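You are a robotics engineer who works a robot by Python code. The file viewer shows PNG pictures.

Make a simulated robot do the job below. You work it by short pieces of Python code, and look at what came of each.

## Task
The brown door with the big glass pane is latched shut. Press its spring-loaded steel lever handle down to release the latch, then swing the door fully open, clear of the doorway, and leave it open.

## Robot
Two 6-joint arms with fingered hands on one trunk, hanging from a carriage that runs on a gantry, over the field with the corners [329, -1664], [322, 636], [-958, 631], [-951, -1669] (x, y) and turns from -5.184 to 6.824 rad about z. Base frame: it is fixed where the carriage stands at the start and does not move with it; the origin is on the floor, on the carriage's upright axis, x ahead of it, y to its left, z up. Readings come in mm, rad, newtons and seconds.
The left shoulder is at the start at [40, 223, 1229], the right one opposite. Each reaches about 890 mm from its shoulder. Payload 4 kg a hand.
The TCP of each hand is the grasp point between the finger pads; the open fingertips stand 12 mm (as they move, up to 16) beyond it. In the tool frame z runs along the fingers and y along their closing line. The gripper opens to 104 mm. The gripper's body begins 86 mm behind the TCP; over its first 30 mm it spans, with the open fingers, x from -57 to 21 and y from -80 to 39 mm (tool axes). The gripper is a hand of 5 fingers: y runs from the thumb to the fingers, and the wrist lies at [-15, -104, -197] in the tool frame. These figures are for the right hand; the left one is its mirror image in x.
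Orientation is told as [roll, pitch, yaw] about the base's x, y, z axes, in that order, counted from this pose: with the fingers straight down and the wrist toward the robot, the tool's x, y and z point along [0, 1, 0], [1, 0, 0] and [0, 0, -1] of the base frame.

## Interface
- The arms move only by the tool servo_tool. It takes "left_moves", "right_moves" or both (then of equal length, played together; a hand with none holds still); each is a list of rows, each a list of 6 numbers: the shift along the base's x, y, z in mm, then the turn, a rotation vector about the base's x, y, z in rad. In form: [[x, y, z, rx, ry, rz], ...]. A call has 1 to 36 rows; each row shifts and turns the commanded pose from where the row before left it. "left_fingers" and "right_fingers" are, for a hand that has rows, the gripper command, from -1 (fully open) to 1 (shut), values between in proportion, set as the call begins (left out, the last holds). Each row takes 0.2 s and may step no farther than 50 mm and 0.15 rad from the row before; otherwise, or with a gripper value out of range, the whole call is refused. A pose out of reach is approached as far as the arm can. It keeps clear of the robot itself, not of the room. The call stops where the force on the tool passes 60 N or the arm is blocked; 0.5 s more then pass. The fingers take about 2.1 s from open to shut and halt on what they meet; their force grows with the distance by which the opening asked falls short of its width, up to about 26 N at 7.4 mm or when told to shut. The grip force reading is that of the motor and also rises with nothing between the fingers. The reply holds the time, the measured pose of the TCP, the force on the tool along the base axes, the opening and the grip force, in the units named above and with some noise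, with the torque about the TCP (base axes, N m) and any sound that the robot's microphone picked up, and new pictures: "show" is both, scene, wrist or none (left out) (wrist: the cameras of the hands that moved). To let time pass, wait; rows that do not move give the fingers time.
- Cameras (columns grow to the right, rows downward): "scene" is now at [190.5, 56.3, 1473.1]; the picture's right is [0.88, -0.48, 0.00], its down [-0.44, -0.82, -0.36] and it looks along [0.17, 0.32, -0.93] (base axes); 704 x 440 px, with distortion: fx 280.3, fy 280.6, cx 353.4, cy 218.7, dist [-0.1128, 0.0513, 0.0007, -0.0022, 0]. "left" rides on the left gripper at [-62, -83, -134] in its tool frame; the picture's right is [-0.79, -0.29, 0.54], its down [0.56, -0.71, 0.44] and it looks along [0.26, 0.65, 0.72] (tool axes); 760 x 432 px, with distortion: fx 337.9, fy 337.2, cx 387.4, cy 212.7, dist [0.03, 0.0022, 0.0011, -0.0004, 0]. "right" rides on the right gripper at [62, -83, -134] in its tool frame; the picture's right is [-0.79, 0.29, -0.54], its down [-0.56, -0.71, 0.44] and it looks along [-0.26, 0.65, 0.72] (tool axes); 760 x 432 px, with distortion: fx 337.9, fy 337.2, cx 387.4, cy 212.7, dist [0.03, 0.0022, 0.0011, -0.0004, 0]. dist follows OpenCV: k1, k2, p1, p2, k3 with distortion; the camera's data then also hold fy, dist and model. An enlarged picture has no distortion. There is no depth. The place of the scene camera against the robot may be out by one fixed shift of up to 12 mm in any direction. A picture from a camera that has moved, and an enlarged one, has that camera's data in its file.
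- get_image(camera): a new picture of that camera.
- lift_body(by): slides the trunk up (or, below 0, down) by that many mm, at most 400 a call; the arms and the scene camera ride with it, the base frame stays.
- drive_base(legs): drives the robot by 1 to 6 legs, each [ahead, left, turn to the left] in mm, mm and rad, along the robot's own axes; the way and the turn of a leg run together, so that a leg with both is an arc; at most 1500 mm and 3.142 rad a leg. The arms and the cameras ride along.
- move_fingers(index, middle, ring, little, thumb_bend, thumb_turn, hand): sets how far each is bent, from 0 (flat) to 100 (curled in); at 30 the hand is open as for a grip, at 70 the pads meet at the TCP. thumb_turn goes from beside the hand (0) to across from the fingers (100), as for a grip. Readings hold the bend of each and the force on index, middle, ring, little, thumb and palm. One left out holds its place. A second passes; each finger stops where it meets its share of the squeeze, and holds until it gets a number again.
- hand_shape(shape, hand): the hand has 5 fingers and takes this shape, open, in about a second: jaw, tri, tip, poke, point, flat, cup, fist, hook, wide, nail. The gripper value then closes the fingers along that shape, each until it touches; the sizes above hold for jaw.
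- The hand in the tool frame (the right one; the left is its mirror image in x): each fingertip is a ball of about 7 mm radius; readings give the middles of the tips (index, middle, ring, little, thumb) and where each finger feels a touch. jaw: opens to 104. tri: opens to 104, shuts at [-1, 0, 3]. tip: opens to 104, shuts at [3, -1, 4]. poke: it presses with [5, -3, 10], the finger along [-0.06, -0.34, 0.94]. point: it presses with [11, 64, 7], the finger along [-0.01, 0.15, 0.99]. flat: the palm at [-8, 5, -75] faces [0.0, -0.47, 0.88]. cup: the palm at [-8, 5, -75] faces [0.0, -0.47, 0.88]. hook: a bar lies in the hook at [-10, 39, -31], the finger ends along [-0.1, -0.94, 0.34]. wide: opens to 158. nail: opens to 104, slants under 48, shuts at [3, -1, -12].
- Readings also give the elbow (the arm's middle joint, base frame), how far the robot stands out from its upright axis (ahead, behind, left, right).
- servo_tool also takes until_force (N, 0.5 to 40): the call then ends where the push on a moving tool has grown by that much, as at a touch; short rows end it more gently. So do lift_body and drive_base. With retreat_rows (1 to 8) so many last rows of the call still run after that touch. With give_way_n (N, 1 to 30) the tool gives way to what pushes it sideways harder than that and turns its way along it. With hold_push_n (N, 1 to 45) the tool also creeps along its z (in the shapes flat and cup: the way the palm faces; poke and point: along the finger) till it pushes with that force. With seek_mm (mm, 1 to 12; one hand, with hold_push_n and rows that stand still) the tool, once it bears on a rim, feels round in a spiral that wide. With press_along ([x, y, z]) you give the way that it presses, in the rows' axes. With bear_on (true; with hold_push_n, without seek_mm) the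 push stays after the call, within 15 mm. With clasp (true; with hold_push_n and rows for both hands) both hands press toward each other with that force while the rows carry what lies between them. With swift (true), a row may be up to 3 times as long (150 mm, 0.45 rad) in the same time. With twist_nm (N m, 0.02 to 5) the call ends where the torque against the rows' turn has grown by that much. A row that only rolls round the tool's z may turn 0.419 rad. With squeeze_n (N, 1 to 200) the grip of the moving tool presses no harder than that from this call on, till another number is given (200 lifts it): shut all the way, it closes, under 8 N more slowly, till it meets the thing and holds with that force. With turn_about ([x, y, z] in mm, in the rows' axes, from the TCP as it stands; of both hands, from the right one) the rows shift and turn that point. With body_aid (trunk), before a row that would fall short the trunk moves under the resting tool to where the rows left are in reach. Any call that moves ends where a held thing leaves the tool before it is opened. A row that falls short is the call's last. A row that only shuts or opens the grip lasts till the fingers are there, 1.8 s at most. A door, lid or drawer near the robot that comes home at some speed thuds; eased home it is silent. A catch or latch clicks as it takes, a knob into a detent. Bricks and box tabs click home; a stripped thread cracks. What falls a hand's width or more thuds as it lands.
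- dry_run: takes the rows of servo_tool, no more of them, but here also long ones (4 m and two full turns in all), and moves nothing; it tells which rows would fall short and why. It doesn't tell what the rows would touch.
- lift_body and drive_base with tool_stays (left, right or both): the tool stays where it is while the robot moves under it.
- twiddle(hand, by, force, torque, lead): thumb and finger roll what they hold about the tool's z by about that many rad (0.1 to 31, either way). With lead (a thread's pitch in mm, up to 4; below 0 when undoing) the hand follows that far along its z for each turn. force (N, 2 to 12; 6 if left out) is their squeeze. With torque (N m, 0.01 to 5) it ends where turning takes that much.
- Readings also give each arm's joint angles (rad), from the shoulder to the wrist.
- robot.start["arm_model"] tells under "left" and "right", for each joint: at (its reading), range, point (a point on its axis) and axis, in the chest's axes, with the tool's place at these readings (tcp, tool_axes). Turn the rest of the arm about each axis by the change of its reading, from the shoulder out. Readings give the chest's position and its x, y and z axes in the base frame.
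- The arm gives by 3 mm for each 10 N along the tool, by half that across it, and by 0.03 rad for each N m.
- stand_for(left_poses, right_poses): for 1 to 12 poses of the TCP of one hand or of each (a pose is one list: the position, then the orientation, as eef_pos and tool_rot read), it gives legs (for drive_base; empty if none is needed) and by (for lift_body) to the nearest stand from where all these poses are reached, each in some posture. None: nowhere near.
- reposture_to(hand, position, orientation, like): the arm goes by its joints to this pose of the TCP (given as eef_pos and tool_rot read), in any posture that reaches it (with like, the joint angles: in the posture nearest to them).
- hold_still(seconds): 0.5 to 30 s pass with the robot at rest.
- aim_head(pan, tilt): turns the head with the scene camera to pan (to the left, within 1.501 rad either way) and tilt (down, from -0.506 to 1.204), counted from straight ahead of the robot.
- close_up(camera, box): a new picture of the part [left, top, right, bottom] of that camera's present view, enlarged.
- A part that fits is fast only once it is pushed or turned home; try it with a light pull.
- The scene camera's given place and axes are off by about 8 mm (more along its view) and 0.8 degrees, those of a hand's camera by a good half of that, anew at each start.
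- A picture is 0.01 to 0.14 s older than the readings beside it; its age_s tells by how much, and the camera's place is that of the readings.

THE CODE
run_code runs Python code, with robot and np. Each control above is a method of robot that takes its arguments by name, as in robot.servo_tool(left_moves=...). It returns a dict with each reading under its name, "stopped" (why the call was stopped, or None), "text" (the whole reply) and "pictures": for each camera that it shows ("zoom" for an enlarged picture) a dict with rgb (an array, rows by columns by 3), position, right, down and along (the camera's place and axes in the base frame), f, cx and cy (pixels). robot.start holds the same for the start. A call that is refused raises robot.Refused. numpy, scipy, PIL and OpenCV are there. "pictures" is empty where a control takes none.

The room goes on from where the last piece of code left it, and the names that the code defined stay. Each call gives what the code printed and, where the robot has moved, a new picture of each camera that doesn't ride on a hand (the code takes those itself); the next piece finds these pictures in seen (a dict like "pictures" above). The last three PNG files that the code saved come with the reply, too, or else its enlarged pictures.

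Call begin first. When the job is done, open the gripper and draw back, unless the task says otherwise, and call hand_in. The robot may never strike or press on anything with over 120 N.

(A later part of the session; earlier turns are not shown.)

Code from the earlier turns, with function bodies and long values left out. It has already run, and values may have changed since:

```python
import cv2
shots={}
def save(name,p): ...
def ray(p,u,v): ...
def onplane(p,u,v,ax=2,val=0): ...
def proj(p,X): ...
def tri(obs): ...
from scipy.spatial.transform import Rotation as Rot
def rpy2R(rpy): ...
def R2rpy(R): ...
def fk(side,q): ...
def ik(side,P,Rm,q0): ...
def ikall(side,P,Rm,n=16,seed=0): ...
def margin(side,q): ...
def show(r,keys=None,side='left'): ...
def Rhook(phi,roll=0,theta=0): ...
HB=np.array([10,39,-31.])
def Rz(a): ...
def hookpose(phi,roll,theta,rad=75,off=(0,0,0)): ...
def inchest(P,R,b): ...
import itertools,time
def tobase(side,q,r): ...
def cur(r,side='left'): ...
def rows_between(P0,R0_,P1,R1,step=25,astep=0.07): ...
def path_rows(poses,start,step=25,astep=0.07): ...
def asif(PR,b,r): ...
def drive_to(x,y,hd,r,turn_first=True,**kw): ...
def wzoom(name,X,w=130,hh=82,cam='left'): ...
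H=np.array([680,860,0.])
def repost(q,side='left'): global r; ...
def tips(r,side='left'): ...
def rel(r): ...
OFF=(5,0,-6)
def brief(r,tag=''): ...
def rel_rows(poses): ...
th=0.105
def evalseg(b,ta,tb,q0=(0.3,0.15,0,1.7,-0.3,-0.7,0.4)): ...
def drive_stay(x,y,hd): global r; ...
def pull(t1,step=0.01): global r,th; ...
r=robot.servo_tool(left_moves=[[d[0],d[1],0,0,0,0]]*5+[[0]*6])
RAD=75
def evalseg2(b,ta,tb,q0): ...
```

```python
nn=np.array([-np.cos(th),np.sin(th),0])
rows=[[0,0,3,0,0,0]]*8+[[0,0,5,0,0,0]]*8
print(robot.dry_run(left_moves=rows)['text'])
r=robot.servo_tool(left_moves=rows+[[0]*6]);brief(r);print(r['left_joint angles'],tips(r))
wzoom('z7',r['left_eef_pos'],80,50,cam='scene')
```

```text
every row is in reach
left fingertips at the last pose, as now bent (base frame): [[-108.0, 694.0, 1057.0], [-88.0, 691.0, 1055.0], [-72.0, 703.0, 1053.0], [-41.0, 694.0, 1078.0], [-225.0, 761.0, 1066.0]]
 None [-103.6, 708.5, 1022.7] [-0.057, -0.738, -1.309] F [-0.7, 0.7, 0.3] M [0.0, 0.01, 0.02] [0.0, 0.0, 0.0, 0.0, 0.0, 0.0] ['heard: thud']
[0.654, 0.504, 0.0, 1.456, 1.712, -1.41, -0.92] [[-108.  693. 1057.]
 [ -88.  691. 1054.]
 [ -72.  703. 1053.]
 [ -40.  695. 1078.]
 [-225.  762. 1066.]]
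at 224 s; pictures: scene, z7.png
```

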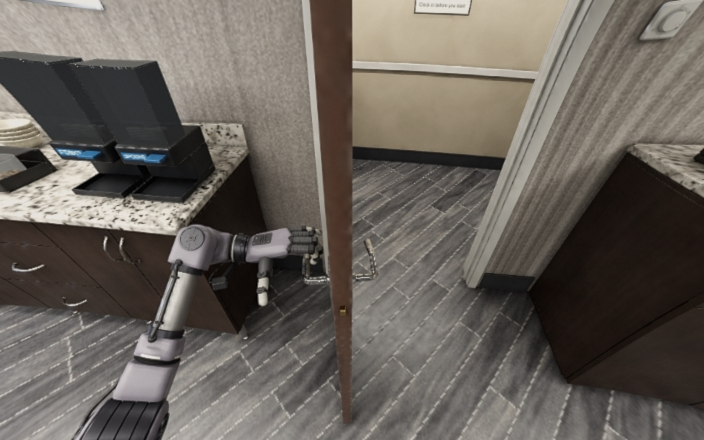

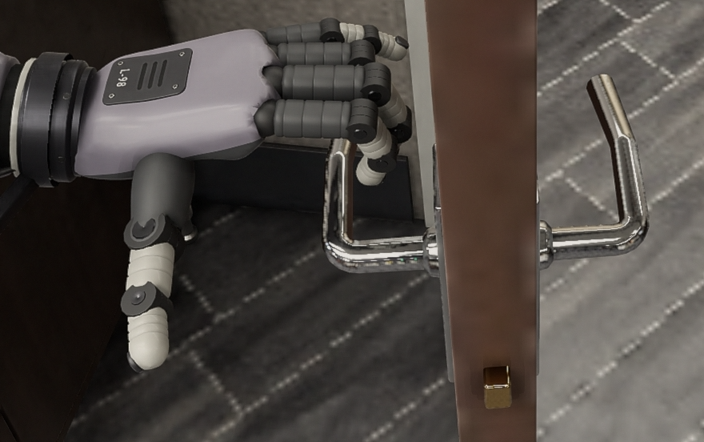

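```python
rows=[np.r_[nn*10+[-8,0,0],0,0,0.04].tolist()]*5
print(robot.dry_run(left_moves=rows)['text'])
r=robot.servo_tool(left_moves=rows+[[0]*6]);brief(r);print(r['left_joint angles'])
r=robot.drive_base(legs=[[0,0,0.3],[-80,0,0],[0,0,0.7]]);show(r)
r=robot.aim_head(pan=-0.3,tilt=0.7)
```

```text
every row is in reach
left fingertips at the last pose, as now bent (base frame): [[-158.0, 742.0, 1057.0], [-138.0, 743.0, 1055.0], [-124.0, 758.0, 1053.0], [-92.0, 756.0, 1078.0], [-286.0, 785.0, 1066.0]]
 None [-157.5, 756.8, 1022.3] [-0.058, -0.745, -1.107] F [-0.5, 0.1, 0.0] M [0.02, 0.02, 0.0] [0.1, 0.0, 0.0, 0.1, 0.1, 0.1] []
[0.311, 0.815, 0.0, 1.834, 1.859, -1.002, -0.785]
t 229.7 stopped: None
   eef_pos [-654.5, 1151.7, 1022.4]
   tool_rot [-0.058, -0.747, -0.13]
   force [-0.4, 0.2, 0.0]
   moment [0.01, -0.01, -0.04]
   opening 120.8
   bend [59.0, 52.0, 58.0, 25.0, 36.0, 0.0]
   finger forces [0.1, 0.1, 0.1, 0.0, 0.1, 0.0]
   joint angles [0.312, 0.813, 0.0, 1.834, 1.857, -1.004, -0.785]
   elbow [-1077.1, 985.8, 1017.0]
   base [-829.0, 553.1, 0.817] chest [-830.4, 558.2, 1229.4] out [629.0, 94.0, 547.0, 425.0]
at 231 s; pictures: scene
```

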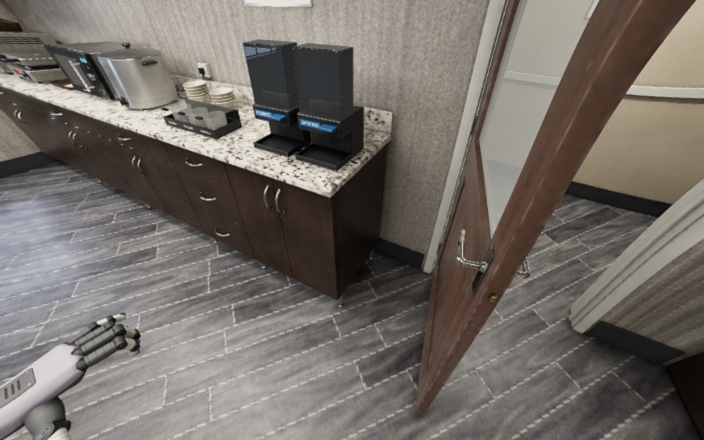

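```python
save('o',seen['scene'])
r=drive_to(-600,100,r['robot x, y, heading'][2],r);show(r)
qS=np.array([0.4,0.1,0,1.7,-0.3,-0.75,0.35])
P1,R1,_=tobase('left',qS,r)
P0,R0_=cur(r)
# check the branch along the straight way
q=np.array(r['left_joint angles']);C=np.array(r['chest axes']).T;c=np.array(r['chest position'])
rv=Rot.from_matrix(R1@R0_.T).as_rotvec()
for s in np.linspace(0,1,8):
    P=P0+(P1-P0)*s;R=Rot.from_rotvec(rv*s).as_matrix()@R0_
    q,e=ik('left',C.T@(P-c),C.T@R,q);print(round(s,2),P.round(),q.round(2),round(e,4))
```

```text
t 234.2 stopped: None
   eef_pos [-422.2, 700.3, 1023.4]
   tool_rot [-0.056, -0.745, -0.122]
   force [0.8, 0.9, -0.1]
   moment [-0.02, -0.01, -0.05]
   opening 120.8
   bend [59.0, 52.0, 58.0, 25.0, 36.0, 0.0]
   finger forces [0.1, 0.0, 0.0, 0.0, 0.1, 0.1]
   joint angles [0.312, 0.813, 0.0, 1.834, 1.857, -1.004, -0.785]
   elbow [-844.0, 529.3, 1016.2]
   base [-592.0, 100.9, 0.828] chest [-591.9, 104.2, 1229.7] out [629.0, 94.0, 548.0, 424.0]
0.0 [-422.  700. 1023.] [ 0.31  0.82  0.    1.84  1.86 -1.   -0.78] 0.0
0.14 [-418.  721. 1021.] [ 0.25  0.8   0.    1.92  1.64 -0.84 -0.62] 0.0
0.29 [-413.  741. 1018.] [ 0.22  0.73  0.    1.97  1.32 -0.76 -0.4 ] 0.0
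0.43 [-409.  762. 1016.] [ 0.22  0.6   0.    1.99  0.97 -0.76 -0.2 ] 0.0
0.57 [-405.  782. 1013.] [ 0.25  0.46  0.    1.98  0.64 -0.79 -0.06] 0.0
0.71 [-400.  803. 1010.] [ 0.29  0.32  0.    1.92  0.33 -0.8   0.05] 0.0
0.86 [-396.  823. 1008.] [ 0.34  0.19  0.    1.83  0.02 -0.78  0.17] 0.0
1.0 [-392.  844. 1005.] [ 0.4   0.1   0.    1.7  -0.3  -0.75  0.35] 0.0
at 234 s; pictures: scene, o.png
```

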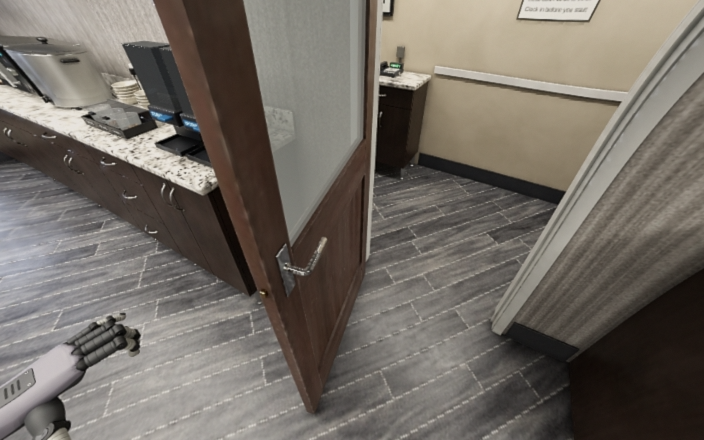

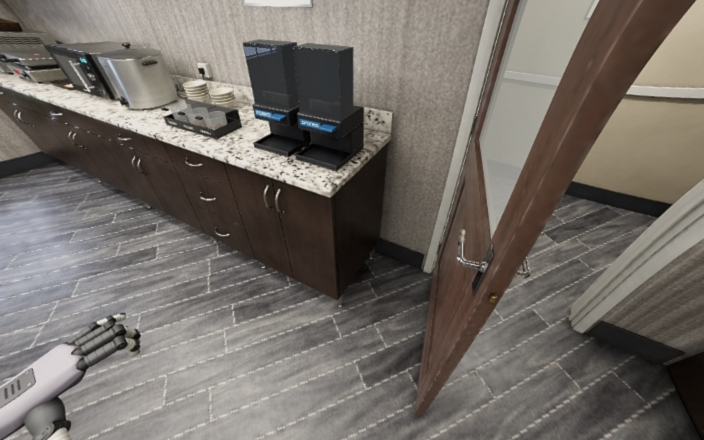

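```python
r=robot.servo_tool(left_moves=rows_between(P0,R0_,P1,R1,20,0.06));show(r)
r=robot.hand_shape(shape='hook',hand='left')
r=robot.lift_body(by=130);show(r)
def pushpose(t,gap=0,z=1150,rad=856):
    d=np.array([-np.sin(t),-np.cos(t),0]);n=np.array([-np.cos(t),np.sin(t),0])
    B=H+rad*d-(45+33+gap)*n+[0,0,z]
    R=Rz(np.pi-t)@rpy2R([0,-0.75,0])
    return B-R@HB,R
def evalpush(b,ta,tb,q0=(0.3,0.15,0,1.7,-0.3,-0.7,0.4)):
    q=np.array(q0);qs=[]
    for t in np.linspace(ta,tb,4):
        q,e=ik('left',*inchest(*pushpose(t),b),q)
        if e>3e-3: return None
        qs.append(q)
    qs=np.array(qs)
    m=min((0.75-qs[:,1]).min(),(qs[:,1]+0.1).min(),(2.35-qs[:,3]).min(),(qs[:,3]-0.8).min(),(-qs[:,5]-0.25).min(),(1.9+qs[:,5]).min())
    return m,qs
for ta,tb in [(1.26,1.5),(1.46,1.72),(1.68,1.95)]:
    out=[];c=pushpose((ta+tb)/2)[0]
    for dx,dy,hd in itertools.product([-100,0,100,200],[-800,-750,-700,-650],[0.8,1.0,1.2,1.4]):
        b=(round(c[0]+dx),round(c[1]+dy),hd,1359)
        o=evalpush(b,ta,tb)
        if o: out.append((o[0],b,o[1][0].round(2),o[1][-1].round(2)))
    out.sort(key=lambda o:-o[0]);print(ta,tb)
    for o in out[:5]: print('  ',round(o[0],2),*o[1:])
```

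```text
t 238.9 stopped: None
   eef_pos [-390.5, 843.3, 1004.2]
   tool_rot [-0.001, -0.752, 1.085]
   force [0.1, 0.4, 0.5]
   moment [0.01, 0.01, -0.02]
   opening 120.8
   bend [59.0, 52.0, 58.0, 25.0, 36.0, 0.0]
   finger forces [0.1, 0.0, 0.0, 0.0, 0.1, 0.1]
   joint angles [0.403, 0.101, 0.0, 1.695, -0.295, -0.75, 0.351]
   elbow [-643.0, 427.4, 928.6]
   base [-591.8, 100.4, 0.828] chest [-592.0, 103.3, 1229.1] out [717.0, 94.0, 425.0, 425.0]
t 241.9 stopped: None
   eef_pos [-390.4, 843.1, 1132.7]
   tool_rot [0.001, -0.75, 1.084]
   force [0.3, -0.2, -0.1]
   moment [-0.02, 0.02, 0.01]
   opening 39.9
   bend [59.0, 52.0, 58.0, 68.0, 75.0, 14.0]
   finger forces [0.0, 0.0, 0.0, 0.0, 0.1, 0.1]
   joint angles [0.401, 0.099, 0.0, 1.695, -0.297, -0.747, 0.351]
   elbow [-642.4, 425.2, 1055.8]
   base [-591.8, 100.4, 0.828] chest [-590.7, 102.6, 1359.7] out [717.0, 94.0, 415.0, 425.0]
1.26 1.5
   0.2 (-34, -184, 1.0, 1359) [ 0.2   0.1   0.    1.78 -0.99 -1.06  0.98] [ 0.53  0.45  0.    1.14 -0.58 -0.55  0.98]
   0.2 (-134, -184, 0.8, 1359) [ 0.21  0.13  0.    1.75 -1.08 -1.22  1.08] [ 0.41  0.55  0.    1.24 -0.64 -0.73  1.17]
   0.13 (66, -134, 1.2, 1359) [ 0.11  0.03  0.    1.92 -0.87 -0.92  0.8 ] [ 0.51  0.37  0.    1.26 -0.37 -0.51  0.69]
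   0.12 (-134, -134, 0.8, 1359) [ 0.12  0.02  0.    1.88 -1.17 -1.22  1.03] [ 0.26  0.56  0.    1.48 -0.62 -0.87  1.16]
   0.11 (66, -184, 1.2, 1359) [ 0.23  0.09  0.    1.75 -0.85 -0.9   0.85] [ 0.7   0.35  0.    0.94 -0.44 -0.36  0.72]
1.46 1.72
   0.24 (-67, 41, 1.0, 1359) [-0.06  0.17  0.    2.09 -0.79 -0.98  0.86] [ 0.38  0.51  0.    1.4  -0.22 -0.52  0.7 ]
   0.21 (33, 41, 1.2, 1359) [-0.03  0.23  0.    2.06 -0.57 -0.86  0.74] [ 0.54  0.41  0.    1.28  0.14 -0.46  0.22]
   0.16 (-67, -9, 1.0, 1359) [ 0.05  0.25  0.    1.95 -0.73 -0.97  0.9 ] [ 0.56  0.48  0.    1.14 -0.17 -0.41  0.58]
   0.15 (-167, -9, 0.8, 1359) [ 0.04  0.25  0.    1.94 -0.87 -1.12  1.02] [ 0.42  0.6   0.    1.22 -0.42 -0.52  0.98]
   0.14 (33, 91, 1.2, 1359) [-0.16  0.18  0.    2.21 -0.62 -0.87  0.72] [ 0.37  0.45  0.    1.51  0.05 -0.53  0.37]
1.68 1.95
   0.22 (38, 232, 1.4, 1359) [ 0.1   0.13  0.    2.04 -0.04 -0.75  0.16] [ 0.83  0.19  0.    1.02  0.76 -0.55 -0.6 ]
   0.15 (38, 282, 1.4, 1359) [-0.03  0.12  0.    2.2  -0.06 -0.78  0.17] [ 0.63  0.2   0.    1.33  0.62 -0.63 -0.41]
   0.15 (-62, 232, 1.2, 1359) [ 0.02  0.05  0.    2.1  -0.36 -0.78  0.35] [ 0.65  0.25  0.    1.24  0.39 -0.51 -0.18]
   0.14 (38, 182, 1.2, 1359) [-0.04  0.56  0.    1.96 -0.24 -0.66  0.79] [ 0.81  0.44  0.    0.94  0.91 -0.48 -0.59]
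   0.14 (-62, 182, 1.0, 1359) [-0.14  0.57  0.    2.04 -0.49 -0.83  1.04] [ 0.59  0.53  0.    1.18  0.46 -0.41 -0.02]
at 242 s; pictures: scene
```

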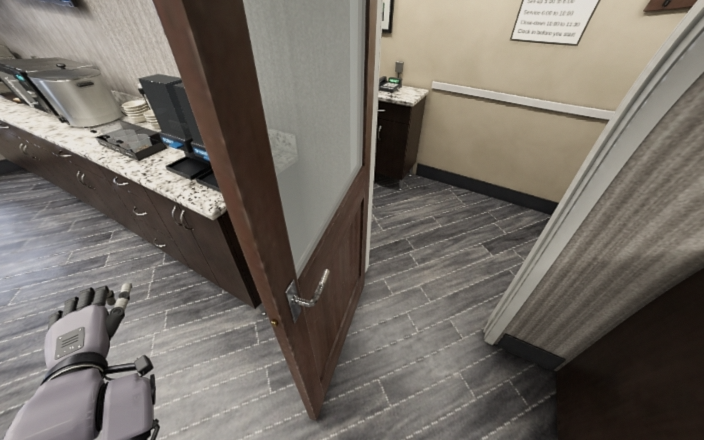

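```python
b=(-20,-160,1.05,1359)
tp=asif(pushpose(1.2),b,r)
rows=rows_between(*cur(r),*tp,20,0.06)
q=np.array(r['left_joint angles'])
print(ik('left',*inchest(*pushpose(1.2),b),q))
print(robot.dry_run(left_moves=rows)['text'])
r=robot.servo_tool(left_moves=rows);show(r)
r=drive_to(-450,-160,1.05,r,turn_first=False);show(r)
r=robot.aim_head(pan=0.2,tilt=0.6)
```

```text
(array([ 0.11 , -0.156,  0.   ,  1.89 , -1.21 , -1.014,  0.923]), np.float64(1.199631438042644e-13))
every row is in reach
left fingertips at the last pose, as now bent (base frame): [[-498.0, 748.0, 1137.0], [-518.0, 752.0, 1136.0], [-536.0, 742.0, 1136.0], [-552.0, 721.0, 1140.0], [-458.0, 748.0, 1166.0]]
t 244.6 stopped: None
   eef_pos [-506.7, 732.8, 1102.9]
   tool_rot [0.004, -0.759, 1.717]
   force [0.0, 0.0, -0.4]
   moment [-0.01, 0.02, 0.02]
   opening 39.9
   bend [59.0, 52.0, 58.0, 68.0, 75.0, 14.0]
   finger forces [0.0, 0.0, 0.0, 0.0, 0.1, 0.0]
   joint angles [0.108, -0.159, 0.0, 1.892, -1.218, -1.011, 0.925]
   elbow [-644.1, 297.1, 1024.8]
   base [-591.8, 100.4, 0.828] chest [-590.7, 102.7, 1359.8] out [575.0, 94.0, 412.0, 425.0]
t 247.6 stopped: None
   eef_pos [-508.6, 478.8, 1103.8]
   tool_rot [0.005, -0.755, 1.929]
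   force [0.1, 0.8, 0.8]
   moment [-0.01, 0.0, 0.03]
   opening 39.9
   bend [59.0, 52.0, 58.0, 68.0, 75.0, 14.0]
   finger forces [0.0, 0.0, 0.1, 0.1, 0.1, 0.0]
   joint angles [0.11, -0.157, 0.0, 1.892, -1.215, -1.011, 0.92]
   elbow [-548.6, 22.2, 1026.4]
   base [-457.7, -152.5, 1.042] chest [-456.4, -154.4, 1358.5] out [576.0, 94.0, 412.0, 425.0]
at 249 s; pictures: scene
```

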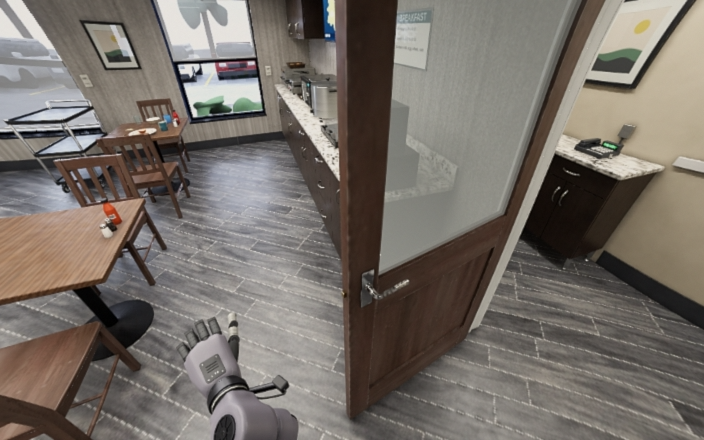

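```python
p=seen['scene']
def doorang(P): 
    v=P-H;return np.degrees(np.arctan2(-v[0],-v[1])).round(1),np.hypot(v[0],v[1]).round()
P=onplane(p,356,418,val=10);print(P.round(),doorang(P),onplane(p,463,340,val=10).round())
r=drive_to(-20,-160,1.05,r);show(r)
r=robot.aim_head(pan=0.6,tilt=0.65)
wzoom('z7',[-130,580,1100],100,63,cam='scene')
wzoom('w6',[-130,600,1100],200,125)
```

```text
[-145.  618.   10.] (np.float64(73.6), np.float64(859.0)) [662. 812.  10.]
t 251.8 stopped: None
   eef_pos [-73.6, 471.8, 1102.9]
   tool_rot [0.006, -0.756, 1.938]
   force [0.2, 0.2, -0.1]
   moment [-0.04, 0.0, 0.01]
   opening 39.9
   bend [59.0, 52.0, 58.0, 68.0, 75.0, 14.0]
   finger forces [0.1, 0.0, 0.0, 0.0, 0.0, 0.0]
   joint angles [0.11, -0.157, 0.0, 1.892, -1.215, -1.011, 0.922]
   elbow [-109.8, 12.1, 1023.3]
   base [-20.2, -160.2, 1.051] chest [-18.0, -163.1, 1360.2] out [576.0, 94.0, 412.0, 425.0]
at 253 s; pictures: scene, z7.png, w6.png
```

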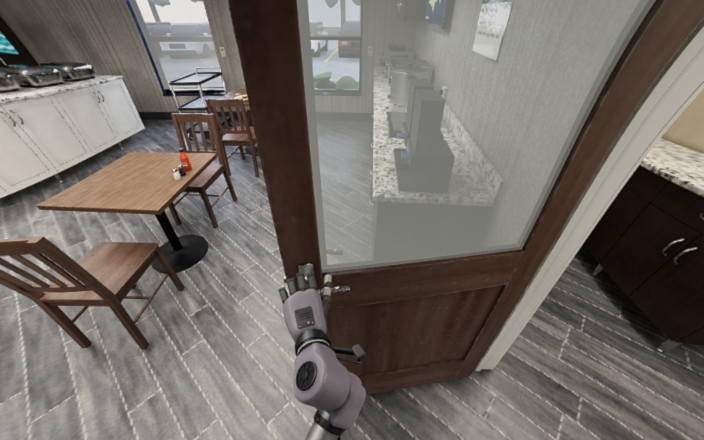

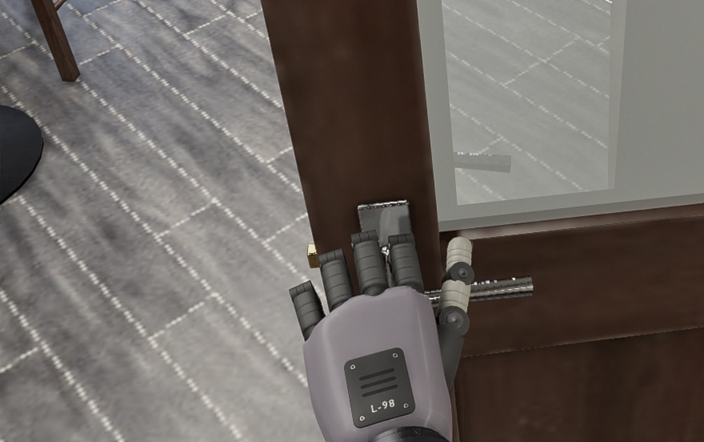

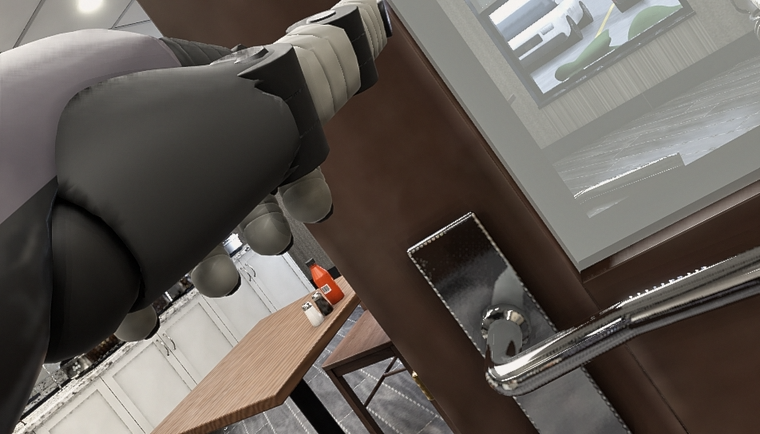

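```python
for a,c in [((358,205),(408,250)),((408,202),(472,213))]:
    X,e=tri([(shots['z7'],*a),(shots['w6'],*c)]);print(X,e,doorang(X))
def push(t1,dt=0.004,uf=8):
    global r,tp_
    n=min(36,int(np.ceil(abs(t1-tp_)/dt)))
    ts=np.linspace(tp_,t1,n+1)
    rows=rel_rows([pushpose(t) for t in ts])
    d=robot.dry_run(left_moves=rows)['text']
    if 'every row is in reach' not in d: print(d);return False
    r=robot.servo_tool(left_moves=rows,until_force=uf);brief(r,'push %.3f'%t1);tp_=t1
    P,R=cur(r);B=P+R@HB;v=B-H
    tm=np.arctan2(-v[0],-v[1])+np.arcsin(78/np.hypot(v[0],v[1]))
    print('    hand at door angle',round(tm,3),round(np.degrees(tm),1),r['left_joint angles'])
    if r['stopped']: tp_=tm;print(r['stopped'])
    return not r['stopped']
tp_=1.2
push(1.29,dt=0.005,uf=3)
```

```text
[-141.7  616.6 1073. ] [1.8, 1.8] (np.float64(73.5), np.float64(857.0))
[-100.5  623.5 1072.6] [2.1, 2.1] (np.float64(73.1), np.float64(816.0))
push 1.290 None [-104.0, 542.1, 1104.4] [0.007, -0.755, 1.843] F [0.1, -0.1, 0.2] M [0.02, 0.0, -0.02] [0.0, 0.0, 0.1, 0.0, 0.0, 0.0] []
    hand at door angle 1.286 73.7 [0.19, 0.098, 0.0, 1.798, -0.934, -0.998, 0.922]
at 257 s; pictures: scene
```

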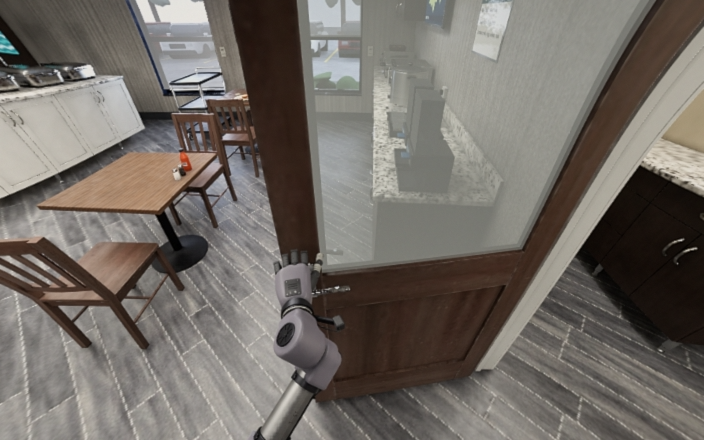

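```python
d=-np.array([-np.sin(tp_),-np.cos(tp_),0])*6
r=robot.servo_tool(left_moves=[np.r_[d,0,0,0].tolist()]*3)
_pp=pushpose
def pushpose(t,gap=0,z=1150,rad=838): return _pp(t,gap,z,rad)
if push(1.39,dt=0.003): push(1.5,dt=0.0035)
wzoom('z7',r['left_eef_pos'],100,63,cam='scene')
```

```text
push 1.390 None [-116.2, 624.5, 1102.9] [0.007, -0.754, 1.748] F [0.1, 0.4, 0.1] M [0.0, 0.01, -0.03] [0.1, 0.1, 0.1, 0.0, 0.0, 0.0] []
    hand at door angle 1.386 79.4 [0.332, 0.255, 0.0, 1.56, -0.759, -0.85, 0.949]
push 1.500 None [-136.4, 715.3, 1103.7] [0.008, -0.753, 1.631] F [0.1, 0.2, -0.5] M [0.01, -0.04, 0.0] [0.1, 0.1, 0.1, 0.0, 0.0, 0.0] []
    hand at door angle 1.498 85.9 [0.522, 0.375, 0.0, 1.215, -0.592, -0.583, 0.911]
at 273 s; pictures: scene, z7.png
```

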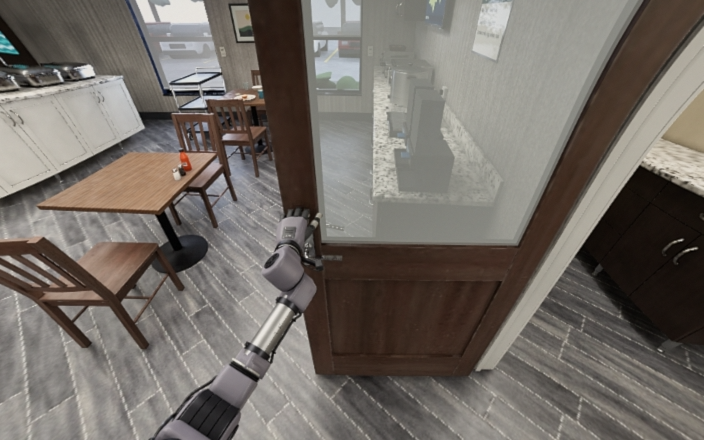

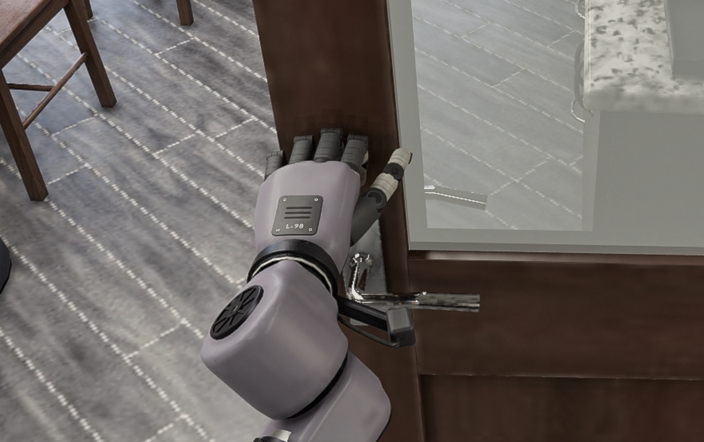

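```python
print(evalpush((0,70,1.15,1359),1.5,1.73))
drive_stay(0,70,1.15)
if not r['stopped']:
    if push(1.61,dt=0.0032): push(1.72,dt=0.0032)
r2=robot.aim_head(pan=0.4,tilt=0.65)
wzoom('z7',r['left_eef_pos'],100,63,cam='scene')
```

```text
(np.float64(0.2629415824991018), array([[-0.005,  0.163,  0.   ,  2.058, -0.606, -0.858,  0.696],
       [ 0.111,  0.31 ,  0.   ,  1.886, -0.435, -0.774,  0.708],
       [ 0.258,  0.376,  0.   ,  1.675, -0.26 , -0.648,  0.612],
       [ 0.442,  0.391,  0.   ,  1.422, -0.041, -0.519,  0.397]]))
drive None [-133.3, 713.5, 1102.9] [0.001, -0.757, 1.635] F [-0.6, 0.5, -0.6] M [0.01, 0.02, 0.01] [0.0, 0.0, 0.1, 0.0, 0.0, 0.1] []
    [2.0, 66.5, 1.148] [-0.009, 0.171, 0.0, 2.061, -0.607, -0.853, 0.705]
push 1.610 None [-142.5, 804.4, 1104.0] [0.0, -0.76, 1.529] F [0.2, -0.4, 0.0] M [-0.02, 0.01, 0.0] [0.0, 0.1, 0.0, 0.0, 0.0, 0.1] []
    hand at door angle 1.607 92.0 [0.168, 0.347, 0.0, 1.799, -0.379, -0.714, 0.695]
push 1.720 None [-143.9, 891.8, 1102.4] [-0.002, -0.763, 1.417] F [-1.8, -5.6, 0.4] M [0.33, -0.11, 0.06] [0.1, 6.2, 0.1, 0.1, 0.0, 0.0] ['left_touch: [-, [9.7, 56.9, -11.3], -, -, -]']
    hand at door angle 1.713 98.1 [0.401, 0.398, 0.0, 1.471, -0.084, -0.524, 0.452]
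at 295 s; pictures: scene, z7.png
```

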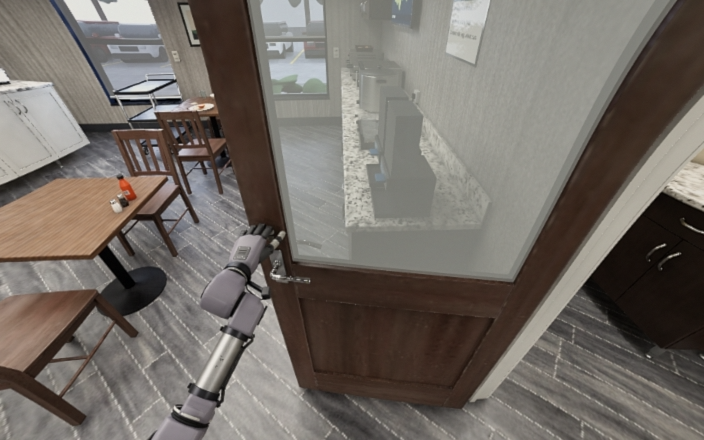

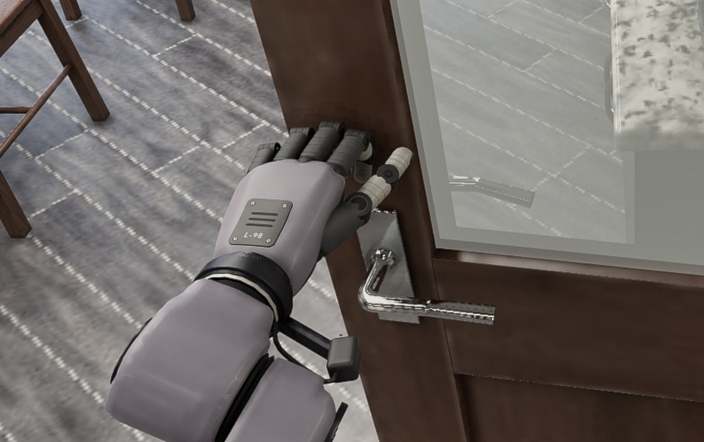

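```python
nn=np.array([-np.cos(1.72),np.sin(1.72),0])
r=robot.hold_still(seconds=1);brief(r,'hold')
for k in range(3):
    r=robot.servo_tool(left_moves=[np.r_[nn*1,0,0,0].tolist()]*2+[[0]*6]*3);brief(r,k);print(r['left_bend'])
    if np.linalg.norm(r['left_force'])>14: break
wzoom('z8',r['left_eef_pos'],100,63,cam='scene')
```

```text
hold None [-144.7, 891.7, 1102.2] [-0.002, -0.769, 1.418] F [-2.0, -8.6, -0.1] M [0.43, -0.11, 0.17] [0.0, 9.2, 0.0, 0.0, 0.1, 0.1] ['left_touch: [-, [10.2, 57.5, -10.8], -, -, -]']
0 None [-143.3, 892.8, 1101.8] [-0.001, -0.773, 1.421] F [-3.4, -14.4, 1.2] M [0.7, -0.14, 0.16] [0.0, 14.5, 0.0, 0.1, 0.0, 0.1] ['left_touch: [-, [10.2, 57.3, -11.7], -, -, -]']
[59.0, 54.0, 58.0, 68.0, 75.0, 14.0]
at 297 s; pictures: scene, z8.png
```

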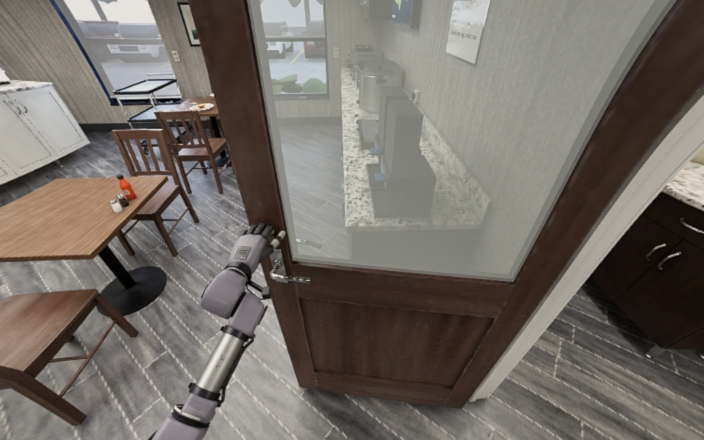

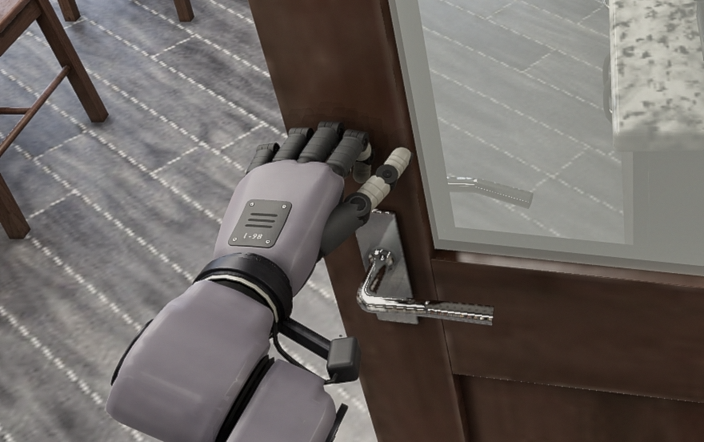

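```python
r=robot.servo_tool(left_moves=[np.r_[-nn*0.5,0,0,0].tolist()]*16+[np.r_[-nn*3,0,0,0].tolist()]*4+[np.r_[-nn*15,0,0,0].tolist()]*8);brief(r)
r=robot.drive_base(legs=[[-200,-30,0]]);show(r)
r=robot.hand_shape(shape='jaw',hand='left')
r=robot.servo_tool(left_moves=[[0]*6]*3,left_fingers=-1);show(r)
X=[-150,950,1030]
wzoom('e1',X,60,38,cam='scene')
r=robot.hold_still(seconds=10);brief(r)
wzoom('e2',X,60,38,cam='scene')
a,c=[cv2.cvtColor(shots[k]['rgb'],cv2.COLOR_RGB2GRAY).astype(np.float32) for k in('e1','e2')]
print('shift px',cv2.phaseCorrelate(a,c),np.abs(a-c).mean())
r=robot.aim_head(pan=-0.1,tilt=0.55)
```

```text
None [-161.3, 760.3, 1101.4] [-0.001, -0.757, 1.417] F [0.2, -0.8, 0.3] M [0.0, 0.03, 0.03] [0.0, 0.0, 0.0, 0.1, 0.1, 0.0] []
t 305.0 stopped: None
   eef_pos [-216.7, 568.6, 1102.0]
   tool_rot [-0.003, -0.754, 1.414]
   force [-0.6, 0.2, 1.1]
   moment [-0.01, -0.02, 0.03]
   opening 39.8
   bend [59.0, 52.0, 58.0, 68.0, 75.0, 14.0]
   finger forces [0.1, 0.0, 0.0, 0.0, 0.1, 0.1]
   joint angles [-0.04, 0.539, 0.0, 1.965, -0.26, -0.665, 0.796]
   elbow [-390.5, 94.6, 1063.0]
   base [-49.1, -122.4, 1.147] chest [-49.9, -125.8, 1359.4] out [597.0, 94.0, 500.0, 425.0]
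t 307.4 stopped: None
   eef_pos [-218.0, 569.0, 1102.0]
   tool_rot [-0.001, -0.756, 1.415]
   force [-0.4, 0.3, 0.4]
   moment [0.02, 0.01, 0.01]
   opening 99.9
   bend [30.0, 30.0, 30.0, 32.0, 10.0, 98.0]
   finger forces [0.0, 0.0, 0.0, 0.0, 0.0, 0.1]
   joint angles [-0.037, 0.539, 0.0, 1.963, -0.258, -0.663, 0.794]
   elbow [-388.5, 95.0, 1062.8]
   base [-49.8, -124.3, 1.142] chest [-50.0, -126.2, 1359.4] out [619.0, 94.0, 508.0, 425.0]
 None [-218.0, 568.9, 1102.0] [-0.001, -0.756, 1.415] F [0.1, -0.8, 0.2] M [-0.02, 0.05, 0.03] [0.1, 0.1, 0.0, 0.1, 0.0, 0.1] []
shift px ((0.01879153505950626, -0.13283460590216123), 0.9672736956749434) 1.160897
at 319 s; pictures: scene, e1.png, e2.png
```

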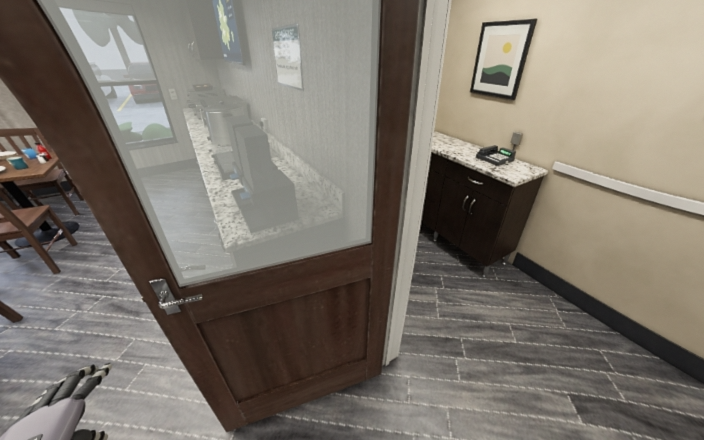

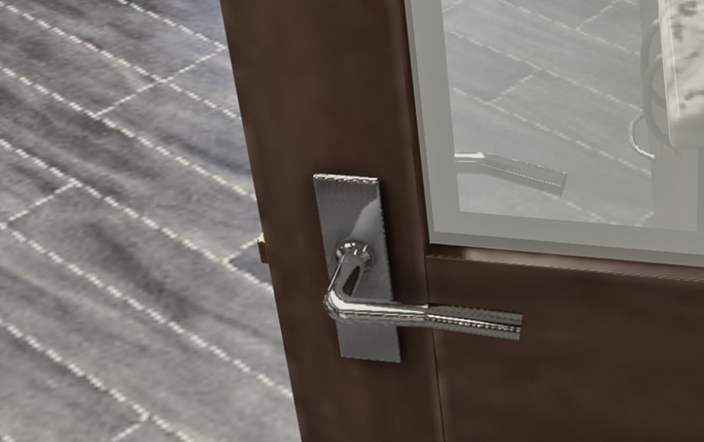

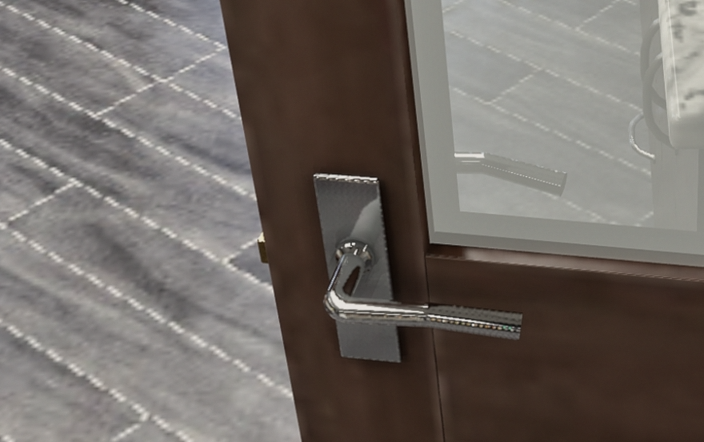

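```python
p=seen['scene']
A=onplane(p,228,431,val=10);B=onplane(p,381,373,val=10);v=A-B
print(A.round(),B.round(),'angle',np.degrees(np.arctan2(-v[0],-v[1])).round(1))
print('plate TR at stop',onplane(shots['z8'],396,213,val=1082).round(),'now',onplane(shots['e2'],378,179,val=1082).round())
r=robot.aim_head(pan=-1.2,tilt=0.6)
```

```text
[-190.  952.   10.] [673. 817.  10.] angle 98.9
plate TR at stop [-123.  917. 1082.] now [-128.  923. 1082.]
at 321 s; pictures: scene
```

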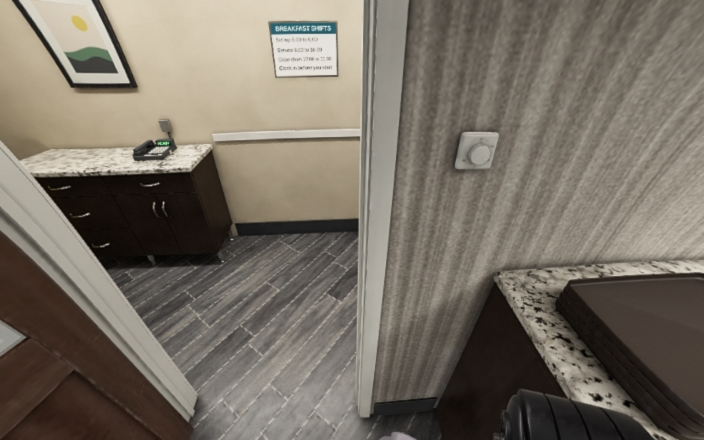

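Request:
hand_in()

```text
Handed in.
```

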